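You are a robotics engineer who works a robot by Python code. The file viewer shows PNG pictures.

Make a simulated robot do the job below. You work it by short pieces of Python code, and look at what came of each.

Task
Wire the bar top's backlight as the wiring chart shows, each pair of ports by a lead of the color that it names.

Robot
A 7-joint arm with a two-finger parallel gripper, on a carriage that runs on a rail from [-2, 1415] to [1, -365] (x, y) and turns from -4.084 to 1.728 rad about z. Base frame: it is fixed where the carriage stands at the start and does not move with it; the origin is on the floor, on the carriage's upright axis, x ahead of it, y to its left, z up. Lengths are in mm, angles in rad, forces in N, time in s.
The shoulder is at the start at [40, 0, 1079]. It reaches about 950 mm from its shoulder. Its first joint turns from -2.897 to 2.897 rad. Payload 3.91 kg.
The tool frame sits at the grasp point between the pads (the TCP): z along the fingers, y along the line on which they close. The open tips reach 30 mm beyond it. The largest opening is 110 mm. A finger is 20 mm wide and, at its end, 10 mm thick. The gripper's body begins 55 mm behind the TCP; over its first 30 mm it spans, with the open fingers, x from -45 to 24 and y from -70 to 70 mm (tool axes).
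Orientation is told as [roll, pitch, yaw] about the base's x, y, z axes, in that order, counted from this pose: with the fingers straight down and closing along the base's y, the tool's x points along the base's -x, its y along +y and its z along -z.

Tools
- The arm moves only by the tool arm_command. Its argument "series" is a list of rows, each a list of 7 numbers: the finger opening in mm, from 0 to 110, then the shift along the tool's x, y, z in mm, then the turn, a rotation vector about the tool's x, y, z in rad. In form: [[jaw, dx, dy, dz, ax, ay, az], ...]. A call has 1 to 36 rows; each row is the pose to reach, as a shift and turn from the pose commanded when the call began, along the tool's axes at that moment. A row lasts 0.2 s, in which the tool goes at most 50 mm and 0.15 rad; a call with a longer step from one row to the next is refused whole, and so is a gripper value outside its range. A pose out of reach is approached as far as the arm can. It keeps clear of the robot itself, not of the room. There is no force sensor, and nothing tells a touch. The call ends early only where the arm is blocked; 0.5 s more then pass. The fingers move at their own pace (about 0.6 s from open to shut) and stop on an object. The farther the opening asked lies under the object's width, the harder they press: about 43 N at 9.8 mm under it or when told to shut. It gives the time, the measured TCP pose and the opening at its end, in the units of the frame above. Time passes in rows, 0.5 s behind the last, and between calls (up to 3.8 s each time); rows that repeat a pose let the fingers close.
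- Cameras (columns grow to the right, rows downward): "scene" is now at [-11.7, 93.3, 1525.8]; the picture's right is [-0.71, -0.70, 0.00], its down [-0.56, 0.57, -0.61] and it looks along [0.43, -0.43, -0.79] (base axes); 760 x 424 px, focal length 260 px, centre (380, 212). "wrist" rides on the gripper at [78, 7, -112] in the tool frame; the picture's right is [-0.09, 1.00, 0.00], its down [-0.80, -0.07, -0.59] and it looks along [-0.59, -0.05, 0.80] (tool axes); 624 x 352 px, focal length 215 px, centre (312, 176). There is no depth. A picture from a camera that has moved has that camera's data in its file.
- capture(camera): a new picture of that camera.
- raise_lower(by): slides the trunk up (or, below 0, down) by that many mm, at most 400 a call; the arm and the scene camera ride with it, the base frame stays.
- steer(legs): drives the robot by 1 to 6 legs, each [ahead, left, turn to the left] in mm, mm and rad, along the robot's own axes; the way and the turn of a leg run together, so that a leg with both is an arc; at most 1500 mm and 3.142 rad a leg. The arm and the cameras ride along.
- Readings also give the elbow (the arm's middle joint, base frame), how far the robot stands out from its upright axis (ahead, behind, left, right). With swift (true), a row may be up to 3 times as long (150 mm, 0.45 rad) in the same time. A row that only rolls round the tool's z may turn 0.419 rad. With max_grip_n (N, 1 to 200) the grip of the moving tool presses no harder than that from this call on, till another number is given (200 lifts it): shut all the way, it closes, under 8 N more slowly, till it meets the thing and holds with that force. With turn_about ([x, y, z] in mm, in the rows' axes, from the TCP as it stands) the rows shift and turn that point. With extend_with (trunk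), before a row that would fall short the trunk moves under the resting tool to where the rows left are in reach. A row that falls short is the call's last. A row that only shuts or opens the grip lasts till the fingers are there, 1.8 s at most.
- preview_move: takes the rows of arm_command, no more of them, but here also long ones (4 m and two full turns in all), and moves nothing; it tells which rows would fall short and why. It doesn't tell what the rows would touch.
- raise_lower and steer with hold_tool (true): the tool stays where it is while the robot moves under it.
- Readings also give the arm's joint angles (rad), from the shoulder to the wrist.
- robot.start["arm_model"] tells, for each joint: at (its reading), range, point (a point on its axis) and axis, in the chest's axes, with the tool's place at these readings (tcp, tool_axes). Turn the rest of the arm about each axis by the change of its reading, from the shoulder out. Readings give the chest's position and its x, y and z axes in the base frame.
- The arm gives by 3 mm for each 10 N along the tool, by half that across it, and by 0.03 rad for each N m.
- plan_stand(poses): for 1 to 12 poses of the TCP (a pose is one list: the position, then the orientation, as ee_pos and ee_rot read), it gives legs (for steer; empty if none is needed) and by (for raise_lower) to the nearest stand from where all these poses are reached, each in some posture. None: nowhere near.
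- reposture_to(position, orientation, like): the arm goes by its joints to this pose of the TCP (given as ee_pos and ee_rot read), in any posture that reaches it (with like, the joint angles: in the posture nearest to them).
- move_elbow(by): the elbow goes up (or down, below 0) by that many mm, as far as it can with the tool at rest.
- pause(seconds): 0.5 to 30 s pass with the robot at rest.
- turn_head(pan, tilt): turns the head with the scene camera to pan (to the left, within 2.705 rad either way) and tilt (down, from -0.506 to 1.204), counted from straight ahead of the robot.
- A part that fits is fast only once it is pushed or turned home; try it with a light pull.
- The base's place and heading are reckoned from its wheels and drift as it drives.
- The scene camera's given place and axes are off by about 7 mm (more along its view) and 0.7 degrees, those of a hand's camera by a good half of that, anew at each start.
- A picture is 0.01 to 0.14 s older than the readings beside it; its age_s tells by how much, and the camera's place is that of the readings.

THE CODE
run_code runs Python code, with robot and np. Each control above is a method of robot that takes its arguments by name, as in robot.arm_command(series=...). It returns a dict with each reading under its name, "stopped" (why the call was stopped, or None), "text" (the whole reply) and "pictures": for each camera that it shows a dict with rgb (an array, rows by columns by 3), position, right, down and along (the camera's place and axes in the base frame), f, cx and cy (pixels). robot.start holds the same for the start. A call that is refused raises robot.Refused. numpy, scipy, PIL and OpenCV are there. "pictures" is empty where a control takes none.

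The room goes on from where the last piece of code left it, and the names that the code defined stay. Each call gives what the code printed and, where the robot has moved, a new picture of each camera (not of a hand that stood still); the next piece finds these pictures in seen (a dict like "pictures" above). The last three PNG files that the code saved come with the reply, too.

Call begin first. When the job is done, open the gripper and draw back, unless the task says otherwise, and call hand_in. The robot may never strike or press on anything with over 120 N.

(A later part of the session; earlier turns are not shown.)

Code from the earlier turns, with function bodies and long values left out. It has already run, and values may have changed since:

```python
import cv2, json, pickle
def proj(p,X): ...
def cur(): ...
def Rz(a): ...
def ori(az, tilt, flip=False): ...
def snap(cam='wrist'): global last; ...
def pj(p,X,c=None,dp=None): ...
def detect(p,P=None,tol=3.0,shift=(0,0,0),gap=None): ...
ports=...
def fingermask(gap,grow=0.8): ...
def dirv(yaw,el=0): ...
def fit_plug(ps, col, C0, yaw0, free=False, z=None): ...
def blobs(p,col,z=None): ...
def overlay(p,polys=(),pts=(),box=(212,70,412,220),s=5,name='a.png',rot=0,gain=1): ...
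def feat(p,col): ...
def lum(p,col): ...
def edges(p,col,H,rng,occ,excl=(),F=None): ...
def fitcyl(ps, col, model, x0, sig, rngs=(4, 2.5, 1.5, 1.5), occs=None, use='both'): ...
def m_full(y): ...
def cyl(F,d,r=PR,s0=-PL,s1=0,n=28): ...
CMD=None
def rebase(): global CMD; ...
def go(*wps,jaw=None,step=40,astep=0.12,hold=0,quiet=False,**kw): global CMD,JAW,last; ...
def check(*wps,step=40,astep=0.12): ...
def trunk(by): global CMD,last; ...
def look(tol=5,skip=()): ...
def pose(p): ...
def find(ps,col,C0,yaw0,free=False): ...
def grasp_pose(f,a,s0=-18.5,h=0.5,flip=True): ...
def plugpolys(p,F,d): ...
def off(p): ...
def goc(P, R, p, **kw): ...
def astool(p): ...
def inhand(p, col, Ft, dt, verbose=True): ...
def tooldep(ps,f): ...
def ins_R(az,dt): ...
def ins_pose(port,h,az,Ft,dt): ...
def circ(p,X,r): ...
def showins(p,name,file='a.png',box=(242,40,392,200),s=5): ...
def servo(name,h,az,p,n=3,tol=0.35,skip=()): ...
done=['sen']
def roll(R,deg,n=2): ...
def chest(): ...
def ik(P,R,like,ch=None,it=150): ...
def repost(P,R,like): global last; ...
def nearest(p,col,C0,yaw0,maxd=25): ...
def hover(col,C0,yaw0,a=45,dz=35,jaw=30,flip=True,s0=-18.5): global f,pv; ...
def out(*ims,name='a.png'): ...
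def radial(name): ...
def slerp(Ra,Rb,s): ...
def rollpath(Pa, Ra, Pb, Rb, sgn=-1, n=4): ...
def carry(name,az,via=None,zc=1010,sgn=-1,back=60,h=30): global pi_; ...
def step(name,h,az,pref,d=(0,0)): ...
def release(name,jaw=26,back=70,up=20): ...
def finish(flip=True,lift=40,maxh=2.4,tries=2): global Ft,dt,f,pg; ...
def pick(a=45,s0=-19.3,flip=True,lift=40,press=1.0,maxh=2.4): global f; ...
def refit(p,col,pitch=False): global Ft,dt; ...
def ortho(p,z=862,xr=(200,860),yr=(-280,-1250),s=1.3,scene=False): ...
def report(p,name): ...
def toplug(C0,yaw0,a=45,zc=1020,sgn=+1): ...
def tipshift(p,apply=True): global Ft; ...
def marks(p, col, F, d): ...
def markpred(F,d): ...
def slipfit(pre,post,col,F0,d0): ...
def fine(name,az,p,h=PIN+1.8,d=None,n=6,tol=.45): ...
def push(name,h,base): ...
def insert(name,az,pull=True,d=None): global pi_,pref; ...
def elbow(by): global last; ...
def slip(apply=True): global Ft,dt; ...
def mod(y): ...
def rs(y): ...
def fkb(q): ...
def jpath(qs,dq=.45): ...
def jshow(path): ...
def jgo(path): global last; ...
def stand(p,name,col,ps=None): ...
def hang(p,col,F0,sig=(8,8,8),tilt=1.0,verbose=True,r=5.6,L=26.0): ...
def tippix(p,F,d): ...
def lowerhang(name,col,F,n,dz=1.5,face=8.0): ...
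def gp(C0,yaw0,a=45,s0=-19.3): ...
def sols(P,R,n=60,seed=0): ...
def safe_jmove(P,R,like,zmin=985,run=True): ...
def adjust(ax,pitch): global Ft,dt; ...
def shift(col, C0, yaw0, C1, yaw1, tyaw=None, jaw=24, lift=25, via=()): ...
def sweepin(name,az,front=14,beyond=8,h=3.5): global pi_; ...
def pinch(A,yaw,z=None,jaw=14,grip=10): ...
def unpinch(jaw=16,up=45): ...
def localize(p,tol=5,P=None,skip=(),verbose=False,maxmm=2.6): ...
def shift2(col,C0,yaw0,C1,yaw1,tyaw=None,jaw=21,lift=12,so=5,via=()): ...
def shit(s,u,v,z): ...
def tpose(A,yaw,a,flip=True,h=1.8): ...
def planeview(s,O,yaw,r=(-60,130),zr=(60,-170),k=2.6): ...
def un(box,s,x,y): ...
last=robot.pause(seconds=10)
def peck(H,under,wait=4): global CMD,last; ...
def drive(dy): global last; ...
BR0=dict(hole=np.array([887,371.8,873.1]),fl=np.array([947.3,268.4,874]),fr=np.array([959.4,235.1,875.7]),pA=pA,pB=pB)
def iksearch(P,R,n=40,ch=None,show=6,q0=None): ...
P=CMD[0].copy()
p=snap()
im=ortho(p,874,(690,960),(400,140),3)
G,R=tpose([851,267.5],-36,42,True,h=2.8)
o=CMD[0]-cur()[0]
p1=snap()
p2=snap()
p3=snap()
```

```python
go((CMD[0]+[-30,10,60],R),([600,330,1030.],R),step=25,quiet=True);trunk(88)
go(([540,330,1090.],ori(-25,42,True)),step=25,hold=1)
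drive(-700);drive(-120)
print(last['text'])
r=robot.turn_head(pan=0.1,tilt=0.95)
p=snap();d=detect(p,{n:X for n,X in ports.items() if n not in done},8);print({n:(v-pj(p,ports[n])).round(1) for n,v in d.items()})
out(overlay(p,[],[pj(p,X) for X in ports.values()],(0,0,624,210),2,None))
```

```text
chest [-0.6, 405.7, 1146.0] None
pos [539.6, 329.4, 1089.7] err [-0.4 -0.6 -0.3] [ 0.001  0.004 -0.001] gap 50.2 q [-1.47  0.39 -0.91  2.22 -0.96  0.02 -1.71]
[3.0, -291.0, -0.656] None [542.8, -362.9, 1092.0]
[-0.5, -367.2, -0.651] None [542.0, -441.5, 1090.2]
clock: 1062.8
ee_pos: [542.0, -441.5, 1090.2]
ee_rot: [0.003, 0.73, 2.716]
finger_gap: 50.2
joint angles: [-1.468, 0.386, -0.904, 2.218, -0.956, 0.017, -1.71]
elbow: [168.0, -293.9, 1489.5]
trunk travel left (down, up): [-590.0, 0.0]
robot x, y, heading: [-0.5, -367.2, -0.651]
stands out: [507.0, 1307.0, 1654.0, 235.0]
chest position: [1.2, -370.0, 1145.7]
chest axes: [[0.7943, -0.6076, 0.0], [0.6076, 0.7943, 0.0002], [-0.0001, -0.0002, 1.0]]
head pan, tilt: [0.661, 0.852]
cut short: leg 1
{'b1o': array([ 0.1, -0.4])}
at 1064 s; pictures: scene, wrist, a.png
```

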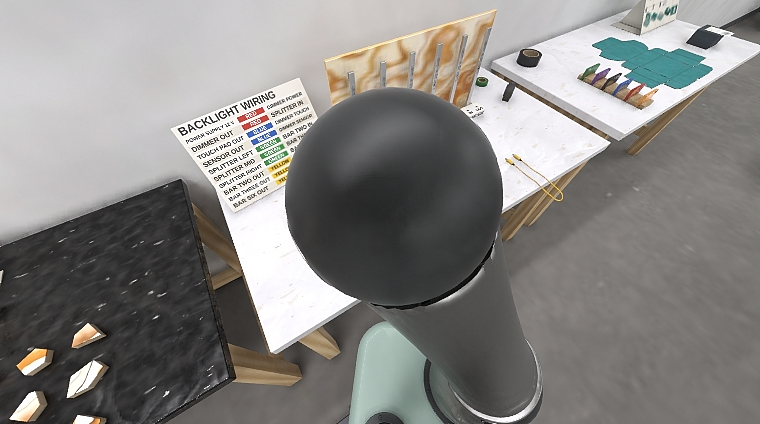

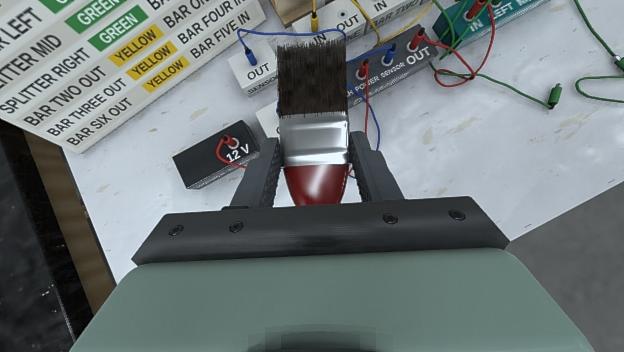

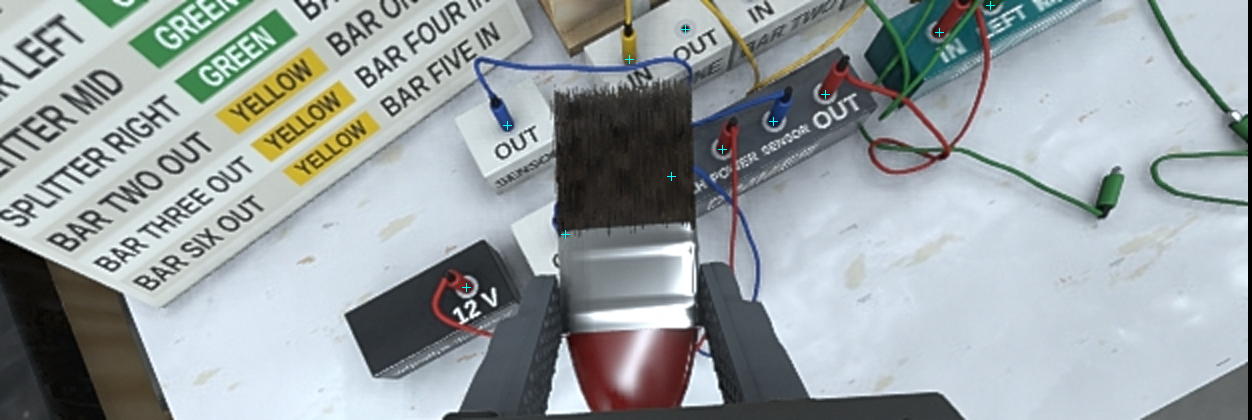

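```python
def RA(psi,delta=0,roll=0): return ori(psi,90-delta)@Rz(-90+roll)
for y,psi in [(-800,-45),(-850,-40),(-900,-30),(-950,-30),(-900,-10),(-950,0)]:
    R=RA(psi);P=np.r_[315,y,867.]-R[:,2]*30;print(y,psi);S=iksearch(P,R,n=14,show=2,q0=np.array([.3,1,0,1.5,0,-.5,-1.5]))
for nm,psi in [('b6o',-30),('b6i',-25)]:
    R=RA(psi,5);P=np.r_[ports[nm][:2],931]-R[:,2]*(159+30);print(nm,P.round());S=iksearch(P,R,n=14,show=2,q0=np.array([.3,1,0,1.5,0,-.5,-1.5]))
```

```text
-800 -45
[ 0.98  1.4   0.4   2.26 -0.71 -1.68 -2.19] margin 0.31 elbow [  23. -775. 1176.] wrist [ 149. -634.  867.]
[ 1.08  1.45  0.47  2.26 -0.77 -1.6  -2.27] margin 0.31 elbow [ -12. -773. 1160.] wrist [ 149. -634.  867.]
-850 -40
[ 1.16  1.4   0.49  2.13 -0.88 -1.39 -2.14] margin 0.44 elbow [ -39. -768. 1177.] wrist [ 135. -699.  867.]
[ 1.21  1.43  0.53  2.13 -0.9  -1.34 -2.18] margin 0.44 elbow [ -57. -765. 1167.] wrist [ 135. -699.  867.]
-900 -30
[ 0.91  1.27  0.19  1.93 -0.97 -1.45 -1.72] margin 0.56 elbow [  44. -768. 1222.] wrist [ 111. -783.  867.]
[ 1.19  1.37  0.48  1.93 -1.12 -1.18 -1.88] margin 0.64 elbow [ -53. -764. 1189.] wrist [ 111. -783.  867.]
-950 -30
[ 0.9   1.28  0.18  1.78 -0.98 -1.38 -1.6 ] margin 0.63 elbow [  46. -769. 1217.] wrist [ 111. -833.  867.]
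[ 1.14  1.36  0.45  1.78 -1.14 -1.15 -1.73] margin 0.7 elbow [ -36. -767. 1191.] wrist [ 111. -833.  867.]
-900 -10
[ 1.07  1.32  0.3   1.7  -1.5  -1.27 -1.47] margin 0.74 elbow [ -11. -769. 1205.] wrist [  84. -859.  867.]
[ 1.18  1.36  0.44  1.7  -1.6  -1.14 -1.47] margin 0.7 elbow [ -50. -765. 1190.] wrist [  84. -859.  867.]
-950 0
[ 1.02  1.4   0.27  1.36 -1.72 -1.35 -1.16] margin 0.66 elbow [   5. -774. 1175.] wrist [  80. -950.  867.]
[ 1.17  1.46  0.51  1.36 -1.95 -1.18 -1.11] margin 0.6 elbow [ -46. -768. 1154.] wrist [  80. -950.  867.]
b6o [  610. -1071.   947.]
[ 0.38  1.5   0.22  0.68 -0.91 -0.6  -1.04] margin 0.56 elbow [ 235. -718. 1136.] wrist [ 433. -969.  965.]
[ 0.38  1.5   0.23  0.68 -0.91 -0.6  -1.05] margin 0.56 elbow [ 234. -719. 1135.] wrist [ 433. -969.  965.]
b6i [  602. -1034.   947.]
[ 0.24  1.39 -0.15  0.92 -0.69 -0.85 -0.95] margin 0.67 elbow [ 266. -695. 1177.] wrist [ 417. -947.  965.]
[ 0.43  1.4   0.27  0.92 -0.93 -0.7  -1.14] margin 0.66 elbow [ 220. -726. 1174.] wrist [ 417. -947.  965.]
at 1064 s; pictures: none, as the robot has not moved
```

```python
R=RA(0);P=np.r_[315,-760,867.]-R[:,2]*30;S=iksearch(P,R,n=14,show=2,q0=np.array([.3,1,0,1.5,0,-.5,-1.5]))
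G,R=tpose([392,-760],0,42,True,h=2.8);S=iksearch(G,R,n=20,show=4)
wps=[([480,-600,1070.],ori(-15,42,True)),(G+[20,0,120],R),(G+[0,0,25],R)];check(*wps)
```

```text
[ 1.21  1.33  0.4   2.01 -1.7  -1.16 -1.68] margin 0.56 elbow [ -60. -761. 1201.] wrist [  80. -760.  867.]
[ 1.24  1.35  0.43  2.01 -1.72 -1.12 -1.68] margin 0.56 elbow [ -71. -758. 1196.] wrist [  80. -760.  867.]
[ 0.49  0.8   0.11  2.1  -1.34 -0.57 -2.82] margin 0.18 elbow [ 161. -665. 1383.] wrist [ 242. -760. 1043.]
[ 1.14  1.1   0.89  2.1  -2.28  0.07 -2.23] margin 0.46 elbow [ -16. -742. 1296.] wrist [ 242. -760. 1043.]
[ 1.15  1.11  0.9   2.1  -2.19  0.08 -2.33] margin 0.46 elbow [ -18. -743. 1293.] wrist [ 242. -760. 1043.]
[ 1.12  1.08  0.86  2.1  -2.59  0.05 -1.9 ] margin 0.27 elbow [ -10. -740. 1302.] wrist [ 242. -760. 1043.]
every row is in reach
at 1064 s; pictures: scene, wrist
```

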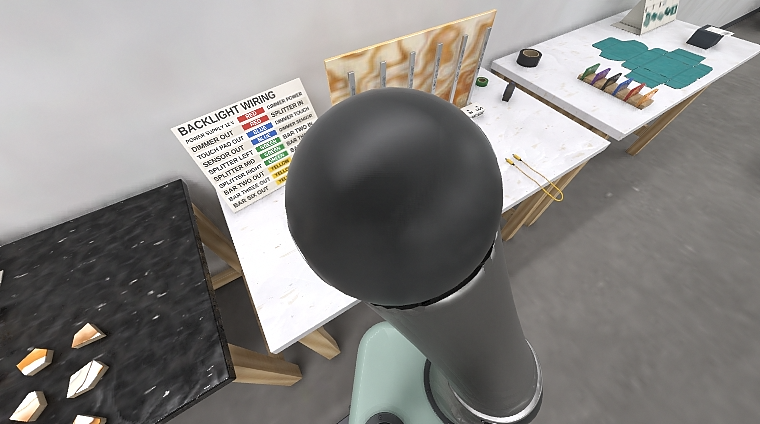

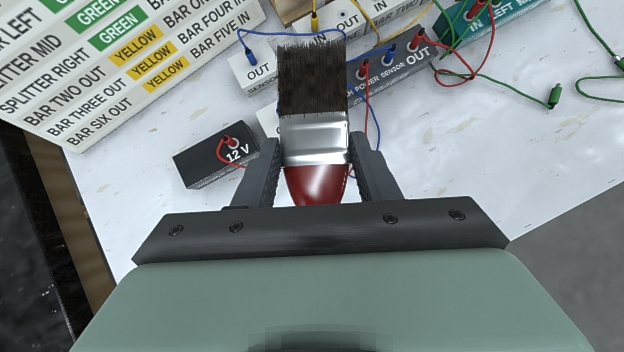

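```python
go(*wps,step=25,astep=.1,hold=1)
o=CMD[0]-cur()[0];go((G+o+[0,0,-.3],R),step=6,hold=2);p1=snap()
go(CMD,jaw=56,hold=3);p2=snap()
go(CMD,jaw=70,hold=1,quiet=True);go((CMD[0]+[0,0,60],R),step=15,hold=1,quiet=True)
go(([385,-760,1000.],ori(0,20,True)),jaw=100,step=20,hold=2);p=look(skip=done)
out(overlay(p2,[],[],(242,10,382,210),3,None),ortho(p,872,(230,520),(-680,-840),3))
```

```text
pos [377.6, -757.3, 914.3] err [-1.8  2.7 -1. ] [ 0.001  0.    -0.003] gap 50.2 q [-0.3   0.98 -0.84  2.12 -1.2  -1.22 -2.51]
pos [380.3, -762.0, 891.8] err [-0.8  0.7  0.7] [ 0.002  0.002 -0.003] gap 50.2 q [-0.28  1.03 -0.8   2.09 -1.16 -1.22 -2.53]
pos [380.3, -762.0, 891.8] err [-0.8  0.7  0.7] [ 0.002  0.002 -0.003] gap 56.1 q [-0.28  1.03 -0.8   2.09 -1.16 -1.22 -2.53]
pos [384.8, -759.2, 998.7] err [-0.2  0.8 -1.3] [-0.001 -0.002 -0.001] gap 100.0 q [-0.57  0.85 -1.11  2.   -1.76 -1.04 -1.93]
at 1075 s; pictures: scene, wrist, a.png
```

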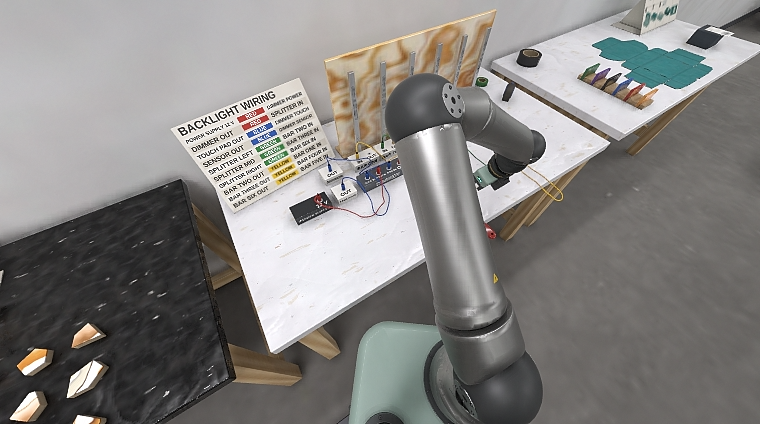

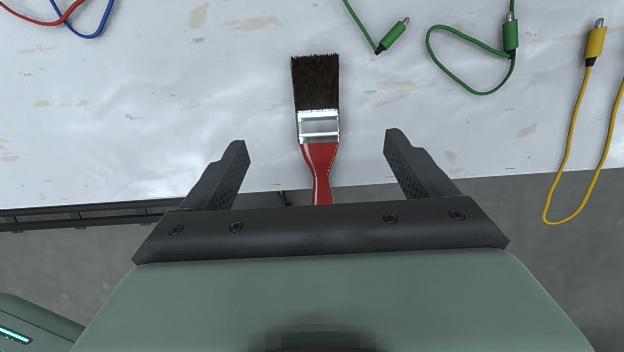

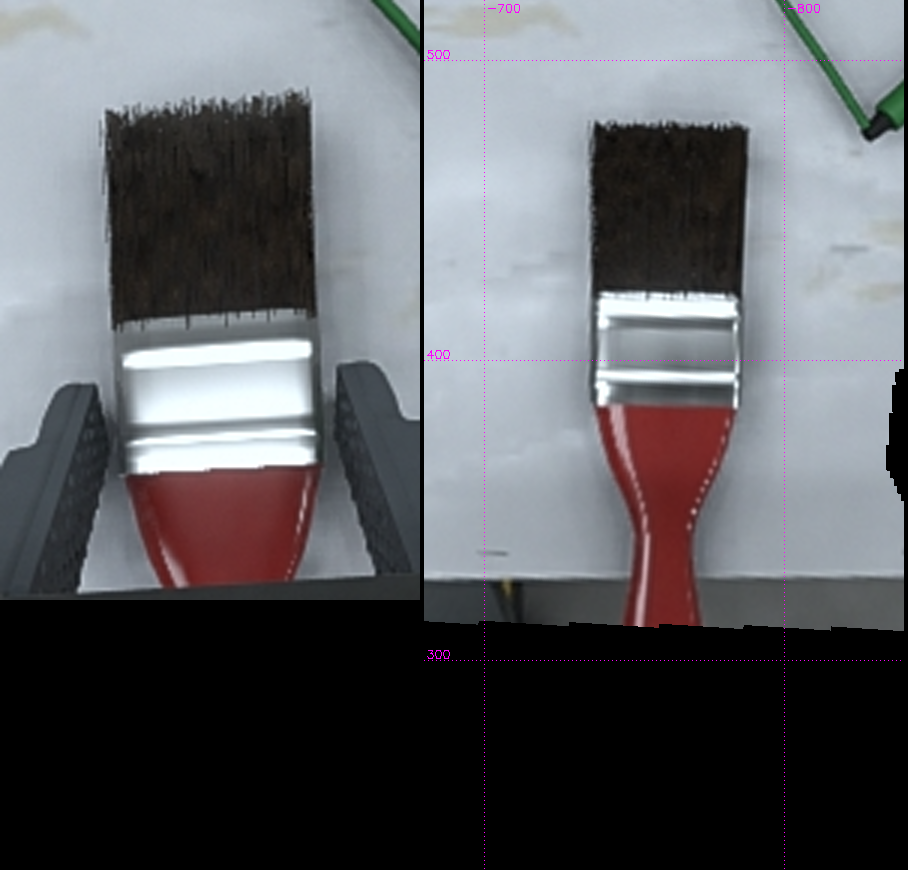

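```python
R=ori(0,0,True)
def probe(xy,R,z0=879,z1=858,dz=2.0,thr=1.3):
    go((np.r_[xy,z0+30+3],R),step=15,hold=1,quiet=True);go((np.r_[xy,z0+30],R),step=5,hold=1,quiet=True);e0=cur()[0][2]-CMD[0][2];L=[]
    for z in np.arange(z0-dz,z1-3,-dz):
        go((np.r_[xy,z+30],R),step=5,quiet=True);P=cur()[0];e=P[2]-CMD[0][2]-e0;L.append(round(P[2]-30,1))
        if e>thr+.6: break
    print(xy,'stop z',L[-3:],'at',P[:2].round(1));go((np.r_[xy,z0+33],R),step=10,quiet=True)
go(([430,-761,960.],R),jaw=0,step=20,hold=2)
for x in (400,440,462,483,487,491): probe(np.array([x,-761.]),R)
go(([385,-760,1000.],ori(0,20,True)),jaw=100,step=20,hold=2);p=look(skip=done)
out(ortho(p,872,(330,520),(-700,-820),3))
```

```text
pos [428.5, -759.6, 960.2] err [-1.5  1.4  0.2] [-0.    -0.001 -0.003] gap 0.0 q [-0.65  1.1  -1.16  1.72 -2.02 -1.13 -1.52]
[ 400. -761.] stop z [np.float64(877.7), np.float64(876.3), np.float64(876.2)] at [ 399.1 -759.5]
[ 440. -761.] stop z [np.float64(877.9), np.float64(875.2), np.float64(875.0)] at [ 438.8 -759.3]
[ 462. -761.] stop z [np.float64(879.3)] at [ 461.1 -759.6]
[ 483. -761.] stop z [np.float64(867.4), np.float64(867.3), np.float64(867.2)] at [ 482.2 -760.2]
[ 487. -761.] stop z [np.float64(867.1), np.float64(867.4), np.float64(867.2)] at [ 486.3 -758.6]
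[ 491. -761.] stop z [np.float64(861.2), np.float64(860.5), np.float64(860.5)] at [ 491.  -759.5]
pos [385.6, -759.5, 999.8] err [ 0.6  0.5 -0.2] [-0.002  0.001 -0.001] gap 100.0 q [-0.57  0.85 -1.1   2.   -1.77 -1.03 -1.92]
at 1108 s; pictures: scene, wrist, a.png
```

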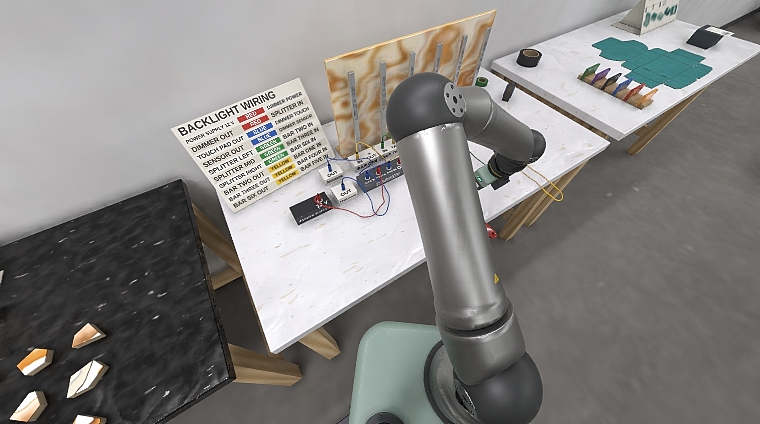

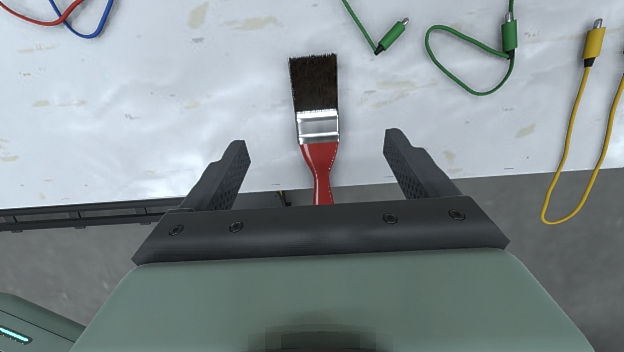

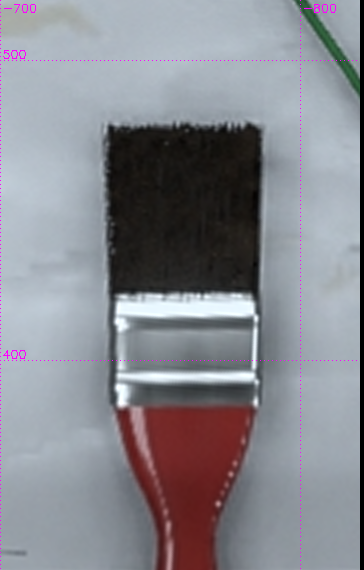

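```python
go(([380,-850,1040.],ori(0,10,True)),step=25,quiet=True)
safe_jmove(np.array([330,-980,1030.]),ori(0,0),[0.45,0.7,0,1.4,0,0.9,-1.0],zmin=1000)
go(([300,-1010,990.],ori(0,0)),jaw=100,step=25,hold=2);pa=snap()
go(([300,-1075,980.],ori(0,0)),step=25,hold=2);pb=snap()
out(ortho(pa,861,(190,500),(-980,-1150),2.6),ortho(pb,861,(190,500),(-980,-1150),2.6))
```

```text
to [ 0.46  0.88  0.02  1.14 -0.02  1.12 -1.09] ik err 0.0 hand box [  330. -1059.  1021.] [ 517. -867. 1100.]
q [0.449, 0.885, 0.003, 1.131, -0.007, 1.127, -1.093] elbow [171.1, -677.3, 1356.2] chest [0.8, -369.9, 1145.8]
pos [300.2, -1011.4, 988.8] err [ 0.2 -1.4 -1.2] [-0.003 -0.003  0.004] gap 100.0 q [ 0.51  0.98  0.01  1.08 -0.    1.09 -1.16]
pos [301.1, -1076.5, 977.7] err [ 1.1 -1.5 -2.3] [ 0.    -0.002  0.005] gap 100.0 q [ 0.55  1.26  0.01  0.52 -0.01  1.35 -1.2 ]
at 1119 s; pictures: scene, wrist, a.png
```

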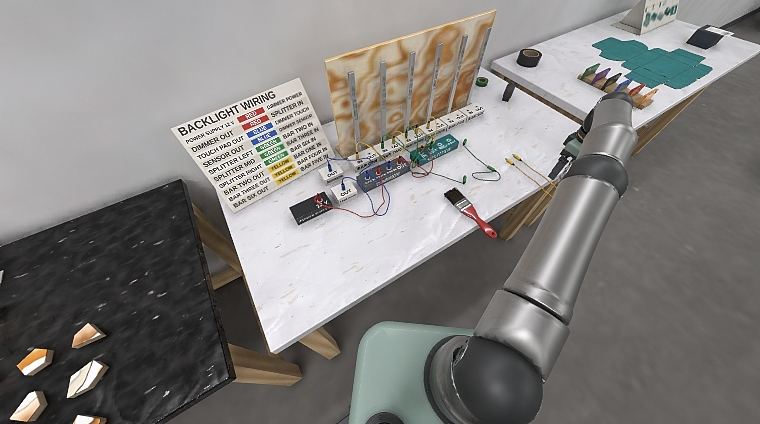

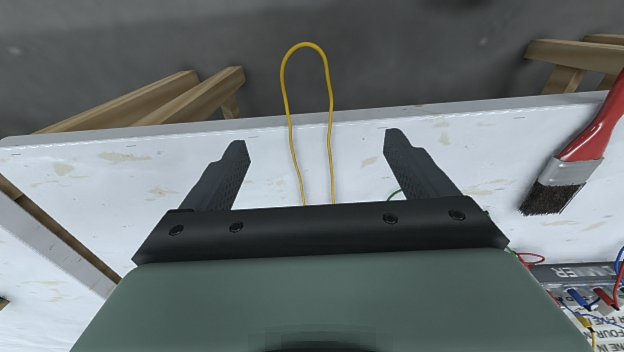

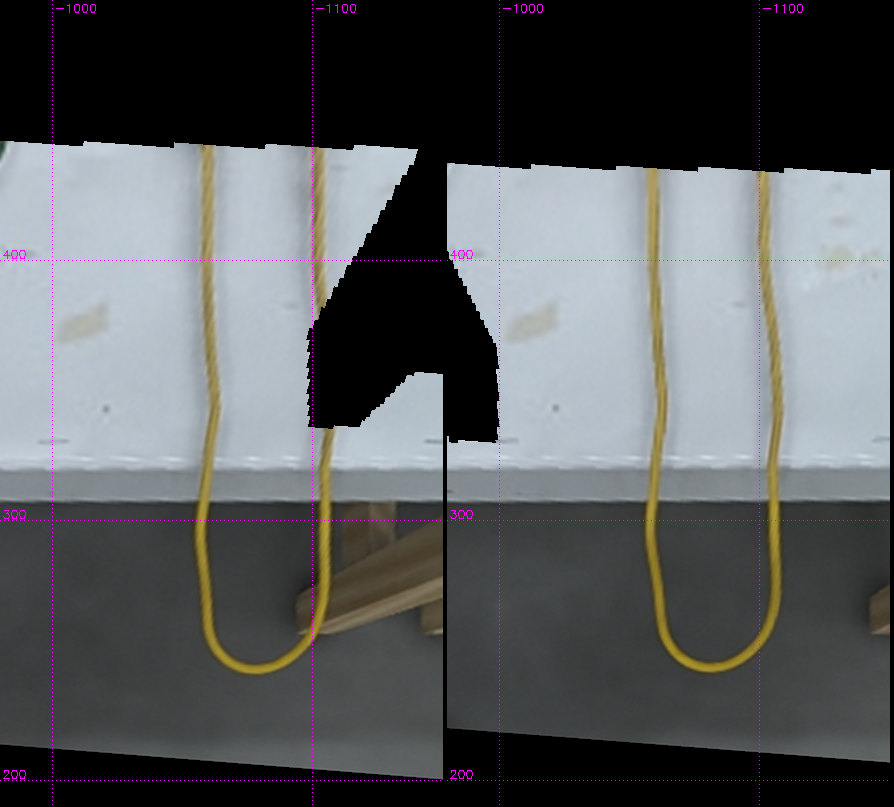

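```python
R=ori(0,0);T=np.array([271,-1061,848+30.])
go((T+[0,0,45],R),jaw=22,step=20,hold=1);o=CMD[0]-cur()[0]
go((T+o,R),step=10,hold=1);p1=snap()
go(CMD,jaw=0,hold=3,max_grip_n=15);p2=snap()
ims=[overlay(q,[],[],(272,60,352,210),4,None,180) for q in (p1,p2)];out(*ims)
```

```text
pos [272.0, -1062.1, 921.9] err [ 1.  -1.1 -1.1] [ 0.    -0.002  0.005] gap 22.4 q [ 0.58  1.2   0.01  0.81 -0.01  1.13 -1.23]
pos [270.2, -1060.3, 878.9] err [ 0.2 -0.4 -0.2] [ 0.    -0.002  0.005] gap 22.4 q [ 0.58  1.27  0.01  0.8  -0.01  1.08 -1.23]
pos [271.4, -1060.7, 879.0] err [ 1.4 -0.8 -0.1] [ 0.    -0.002  0.005] gap 2.7 q [ 0.58  1.27  0.01  0.8  -0.01  1.07 -1.23]
at 1123 s; pictures: scene, wrist, a.png
```

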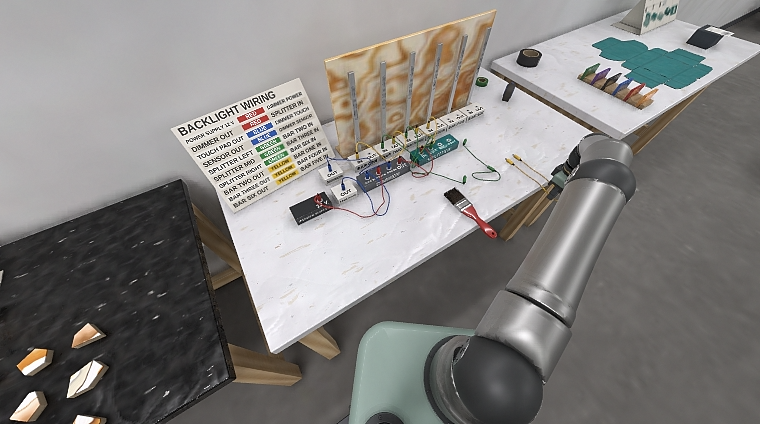

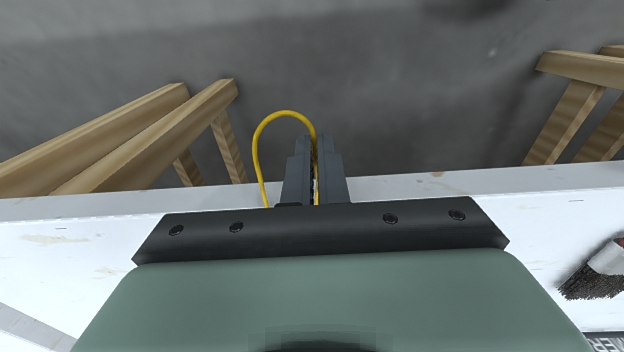

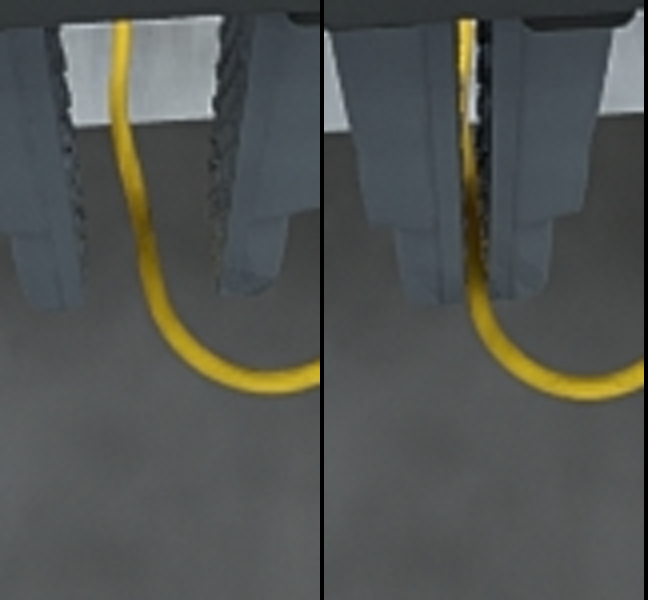

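```python
r=robot.turn_head(pan=0.0,tilt=0.9)
wps=[([310,-1050,950.],R),([365,-1030,1040.],R),([400,-990,1130.],R),([400,-930,1200.],R),([405,-850,1200.],R)];check(*wps)
go(*wps,step=18,hold=4);s=snap('scene')
u,v=proj(s,[405,-850,1000]).astype(int);out(cv2.resize(s['rgb'][v-80:v+70,u-90:u+70],None,fx=5,fy=5,interpolation=cv2.INTER_CUBIC))
```

```text
every row is in reach
pos [402.9, -850.0, 1201.0] err [-2.1  0.   1. ] [ 0.    -0.002  0.005] gap 2.7 q [ 0.26  0.55  0.04  1.25 -0.02  1.34 -0.88]
at 1131 s; pictures: scene, wrist, a.png
```

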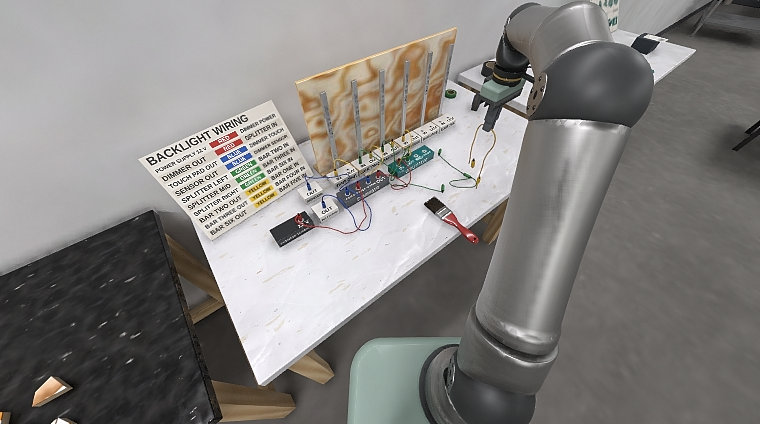

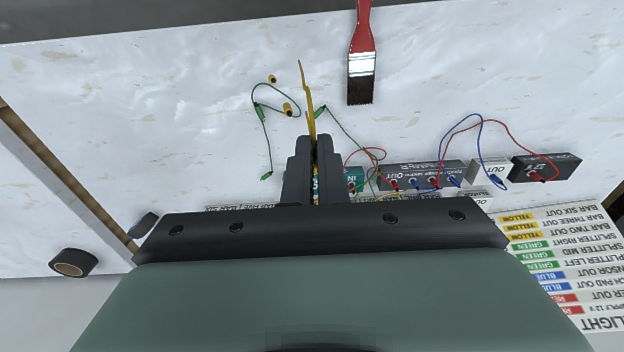

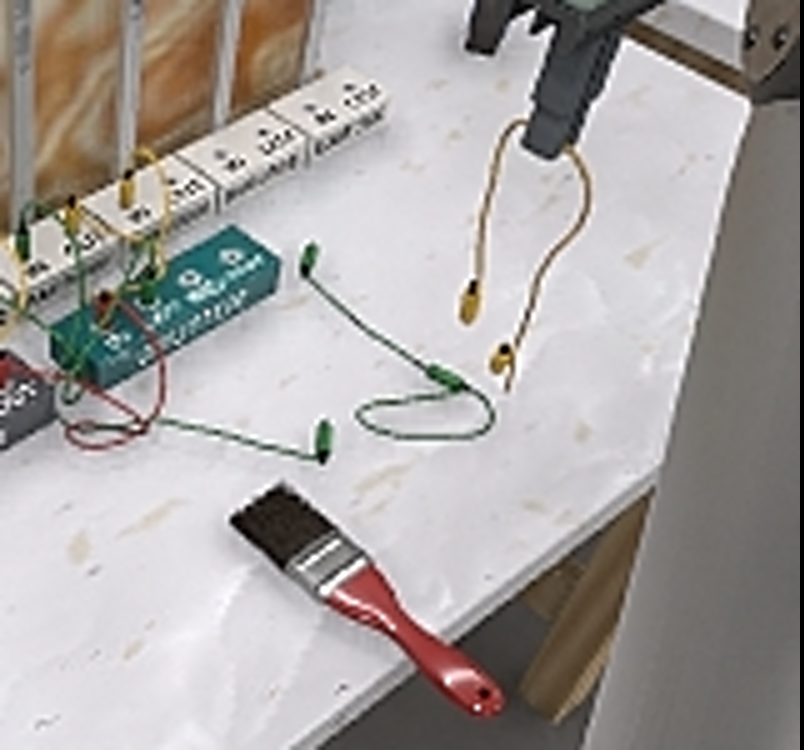

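```python
last=robot.pause(seconds=8)
def sview(X,w=80,h=75,k=4):
    s=snap('scene');u,v=proj(s,X).astype(int);return cv2.resize(s['rgb'][max(v-h,0):v+h,max(u-w,0):u+w],None,fx=k,fy=k,interpolation=cv2.INTER_CUBIC)
p=snap();ims=[overlay(p,[],[],(262,30,392,180),4,None,180),sview([405,-830,1000])]
go(([410,-835,1130.],R),step=8,hold=3,quiet=True);ims.append(sview([405,-830,960]));out(*ims)
```

```text
at 1145 s; pictures: scene, wrist, a.png
```

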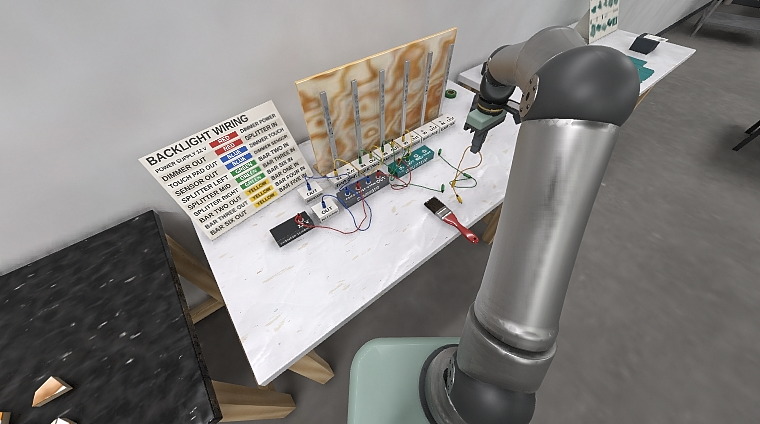

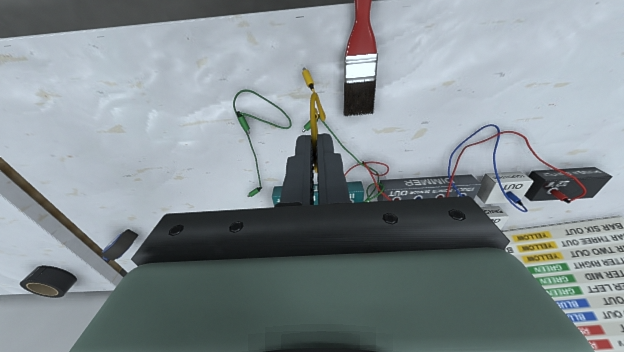

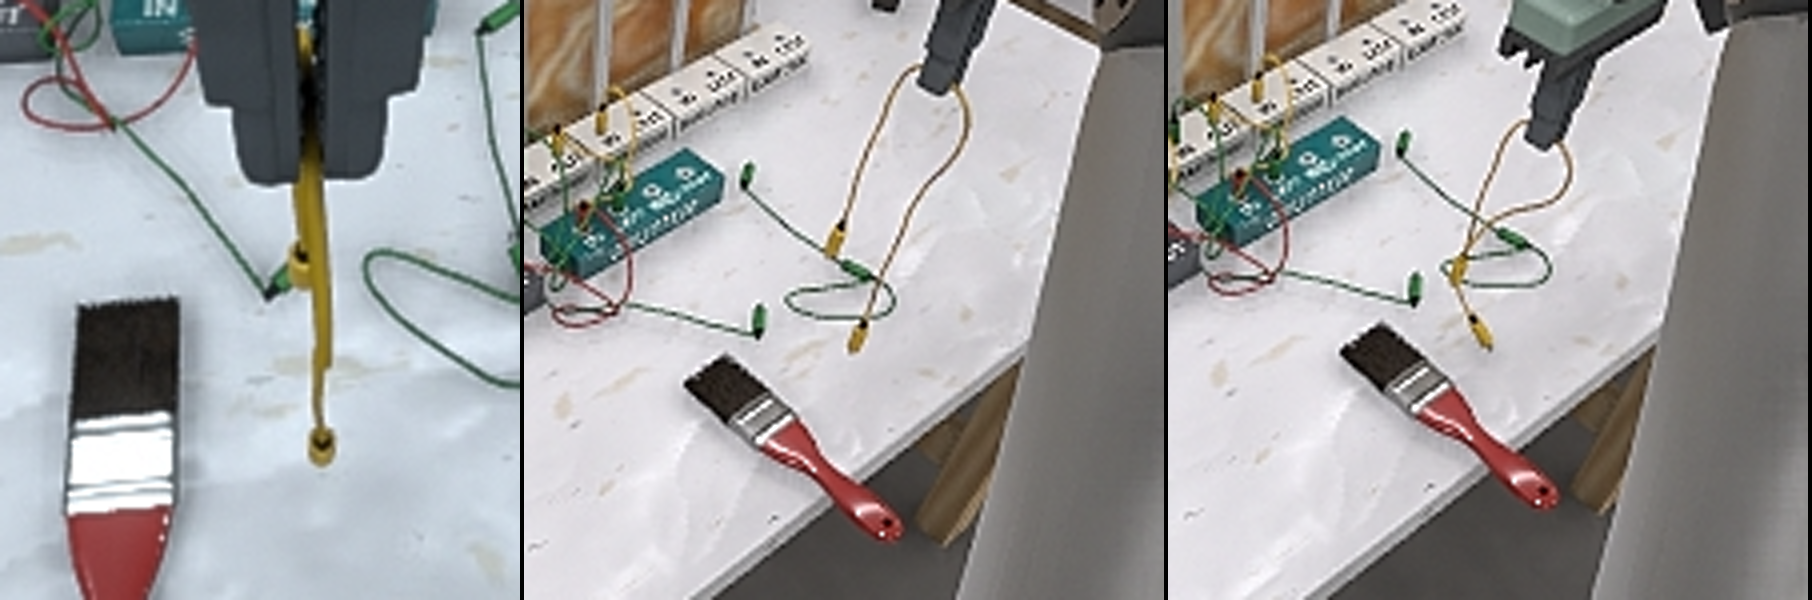

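```python
go(([450,-800,1130.],R),([498,-760,1122.],R),step=6,hold=6,quiet=True)
p=snap();ims=[overlay(p,[],[],(252,30,382,180),4,None,180),sview([450,-800,960])];out(*ims)
```

```text
at 1151 s; pictures: scene, wrist, a.png
```

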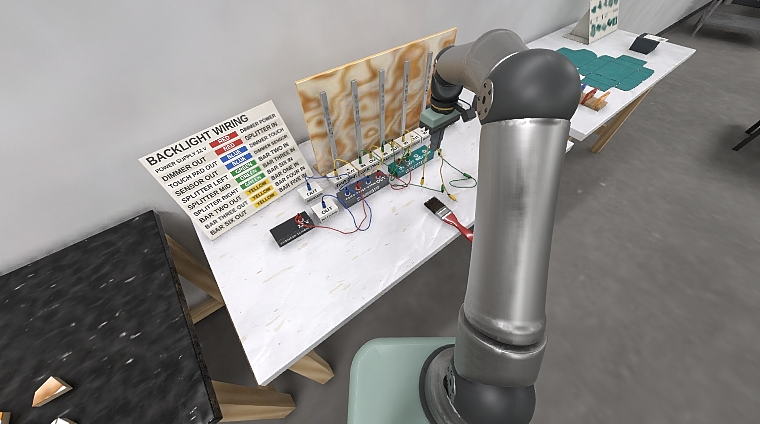

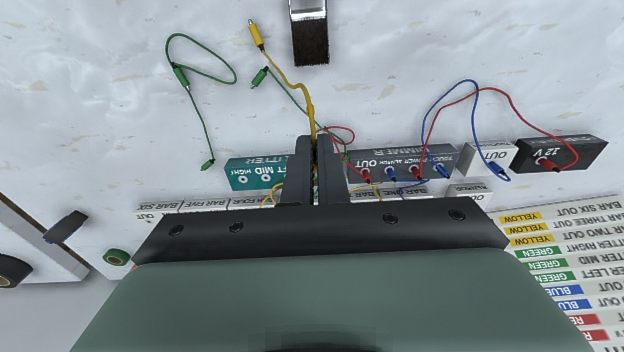

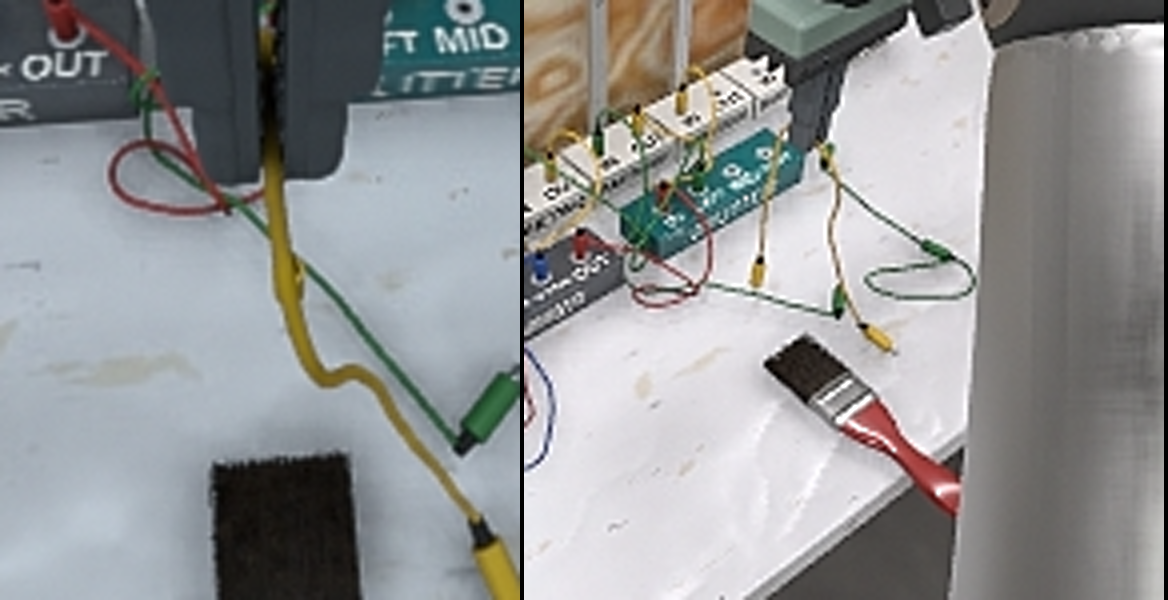

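```python
go(*[(np.array([x,-760,z+30.]),R) for x,z in [(492,1062),(470,1047),(440,1030),(380,983),(338,930),(320,895)]],step=7,hold=3,quiet=True)
p=snap();ims=[overlay(p,[],[],(232,30,402,210),3.5,None,180),sview([420,-780,880],50,45,7)];out(*ims)
```

```text
at 1162 s; pictures: scene, wrist, a.png
```

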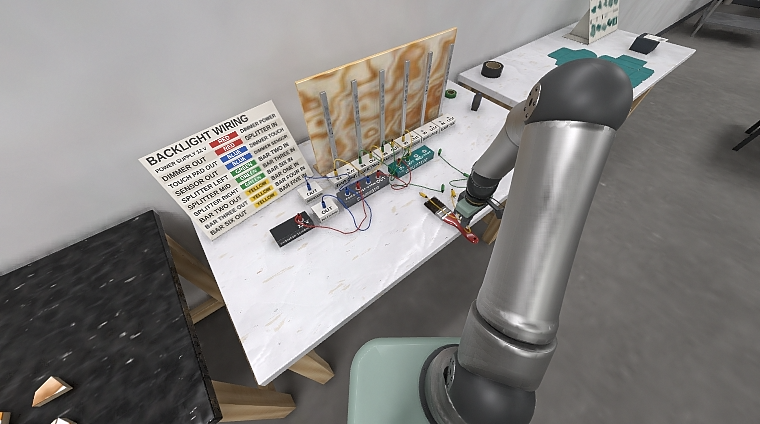

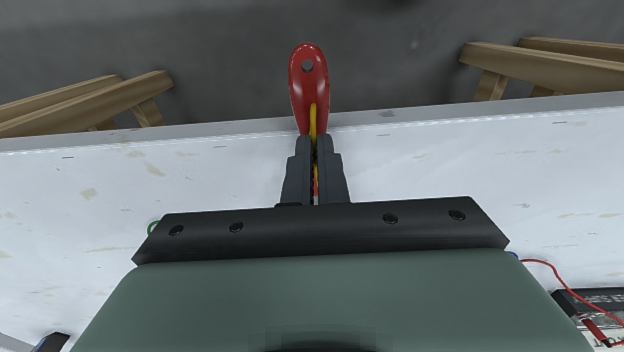

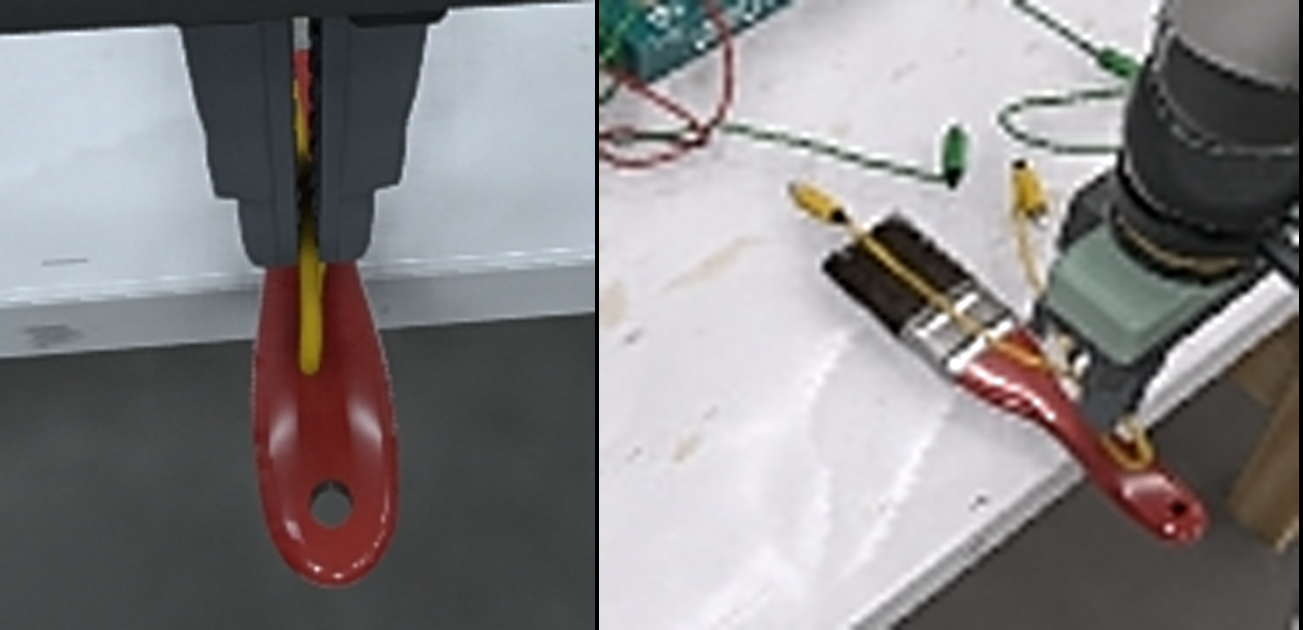

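```python
go(*[(np.array([x,y,z+30.]),R) for x,y,z in [(319,-790,893),(318,-790,879.5),(314,-757,879.5),(314,-761,878)]],step=6,hold=3,quiet=True)
p=snap();ims=[overlay(p,[],[],(232,30,402,210),3.5,None,180),sview([420,-780,880],50,45,7)];out(*ims)
```

```text
at 1166 s; pictures: scene, wrist, a.png
```

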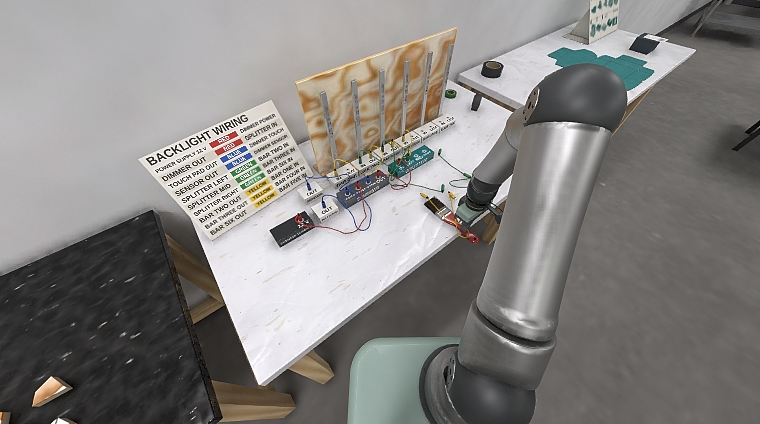

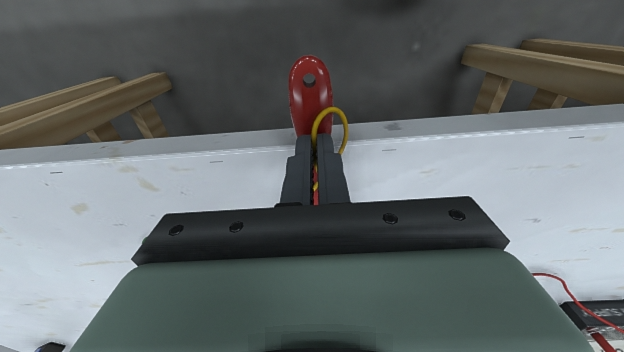

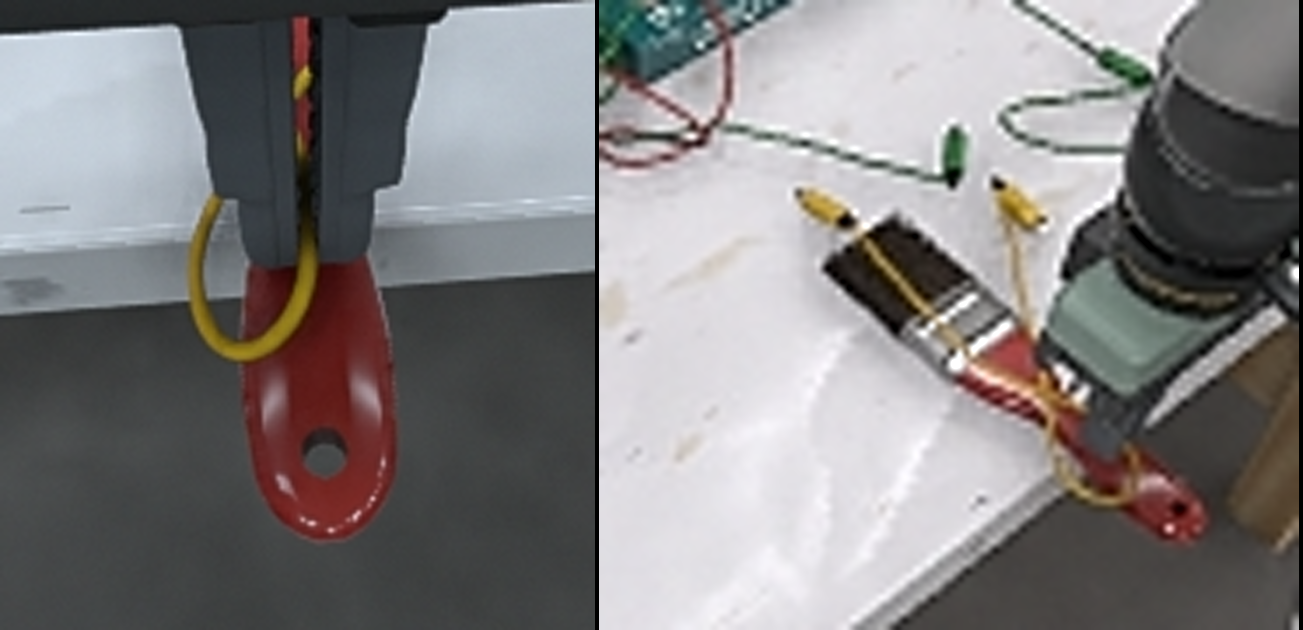

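```python
go(*[(np.array([x,y,z+30.]),R) for x,y,z in [(314,-761,897),(316,-740,897),(318,-712,893),(318,-712,878)]],step=6,hold=3,quiet=True)
p=snap();ims=[overlay(p,[],[],(232,30,402,210),3,None,180),sview([420,-780,880],50,45,6)];out(*ims);print(cur()[0])
```

```text
[ 317.4 -712.8  907. ]
at 1171 s; pictures: scene, wrist, a.png
```

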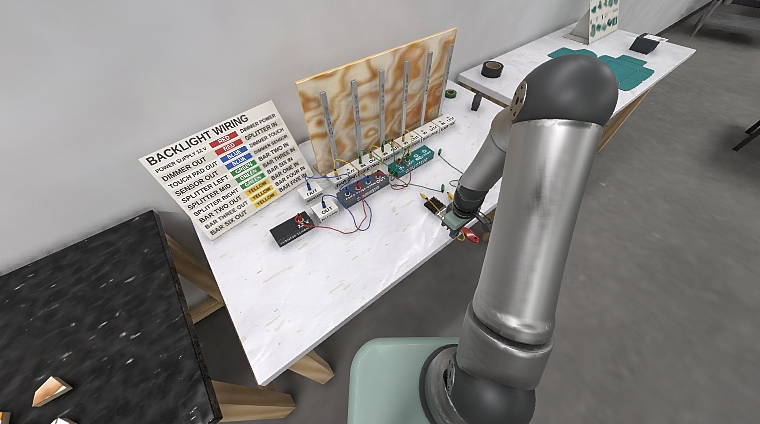

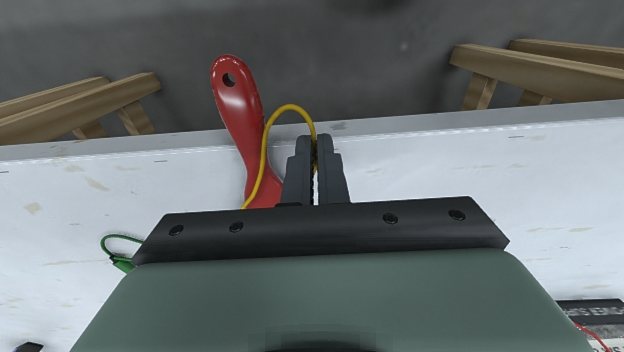

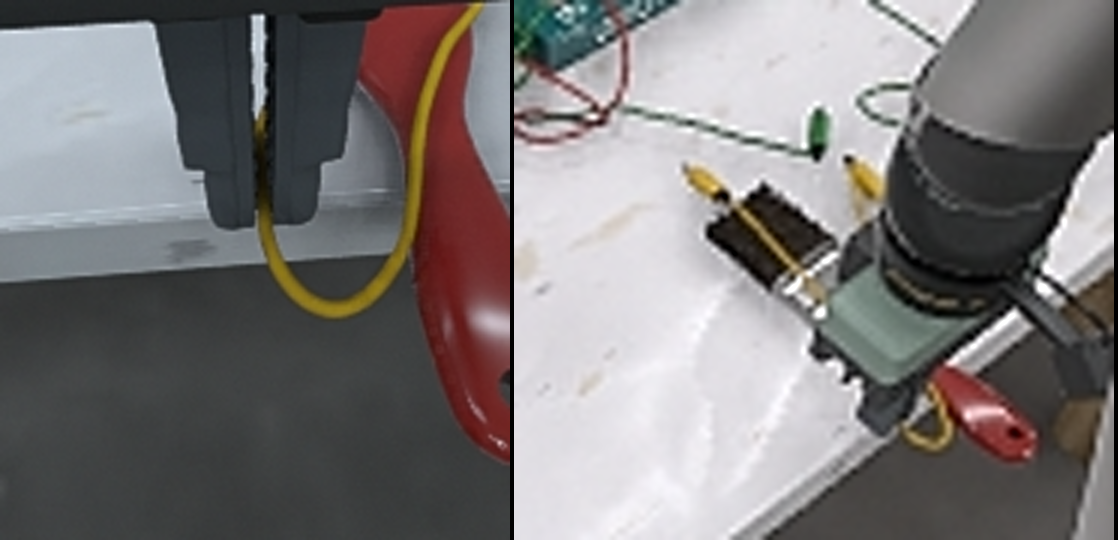

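```python
go(*[(np.array([x,y,z+30.]),R) for x,y,z in [(318,-712,890),(316,-745,886),(314,-776,881),(313,-776,878.5),(311,-761,878.5)]],step=6,hold=3,quiet=True)
p=snap();ims=[overlay(p,[],[],(232,30,402,210),3,None,180),sview([420,-780,880],50,45,6)];out(*ims);print(cur()[0])
```

```text
[ 310.6 -762.1  908.5]
at 1178 s; pictures: scene, wrist, a.png
```

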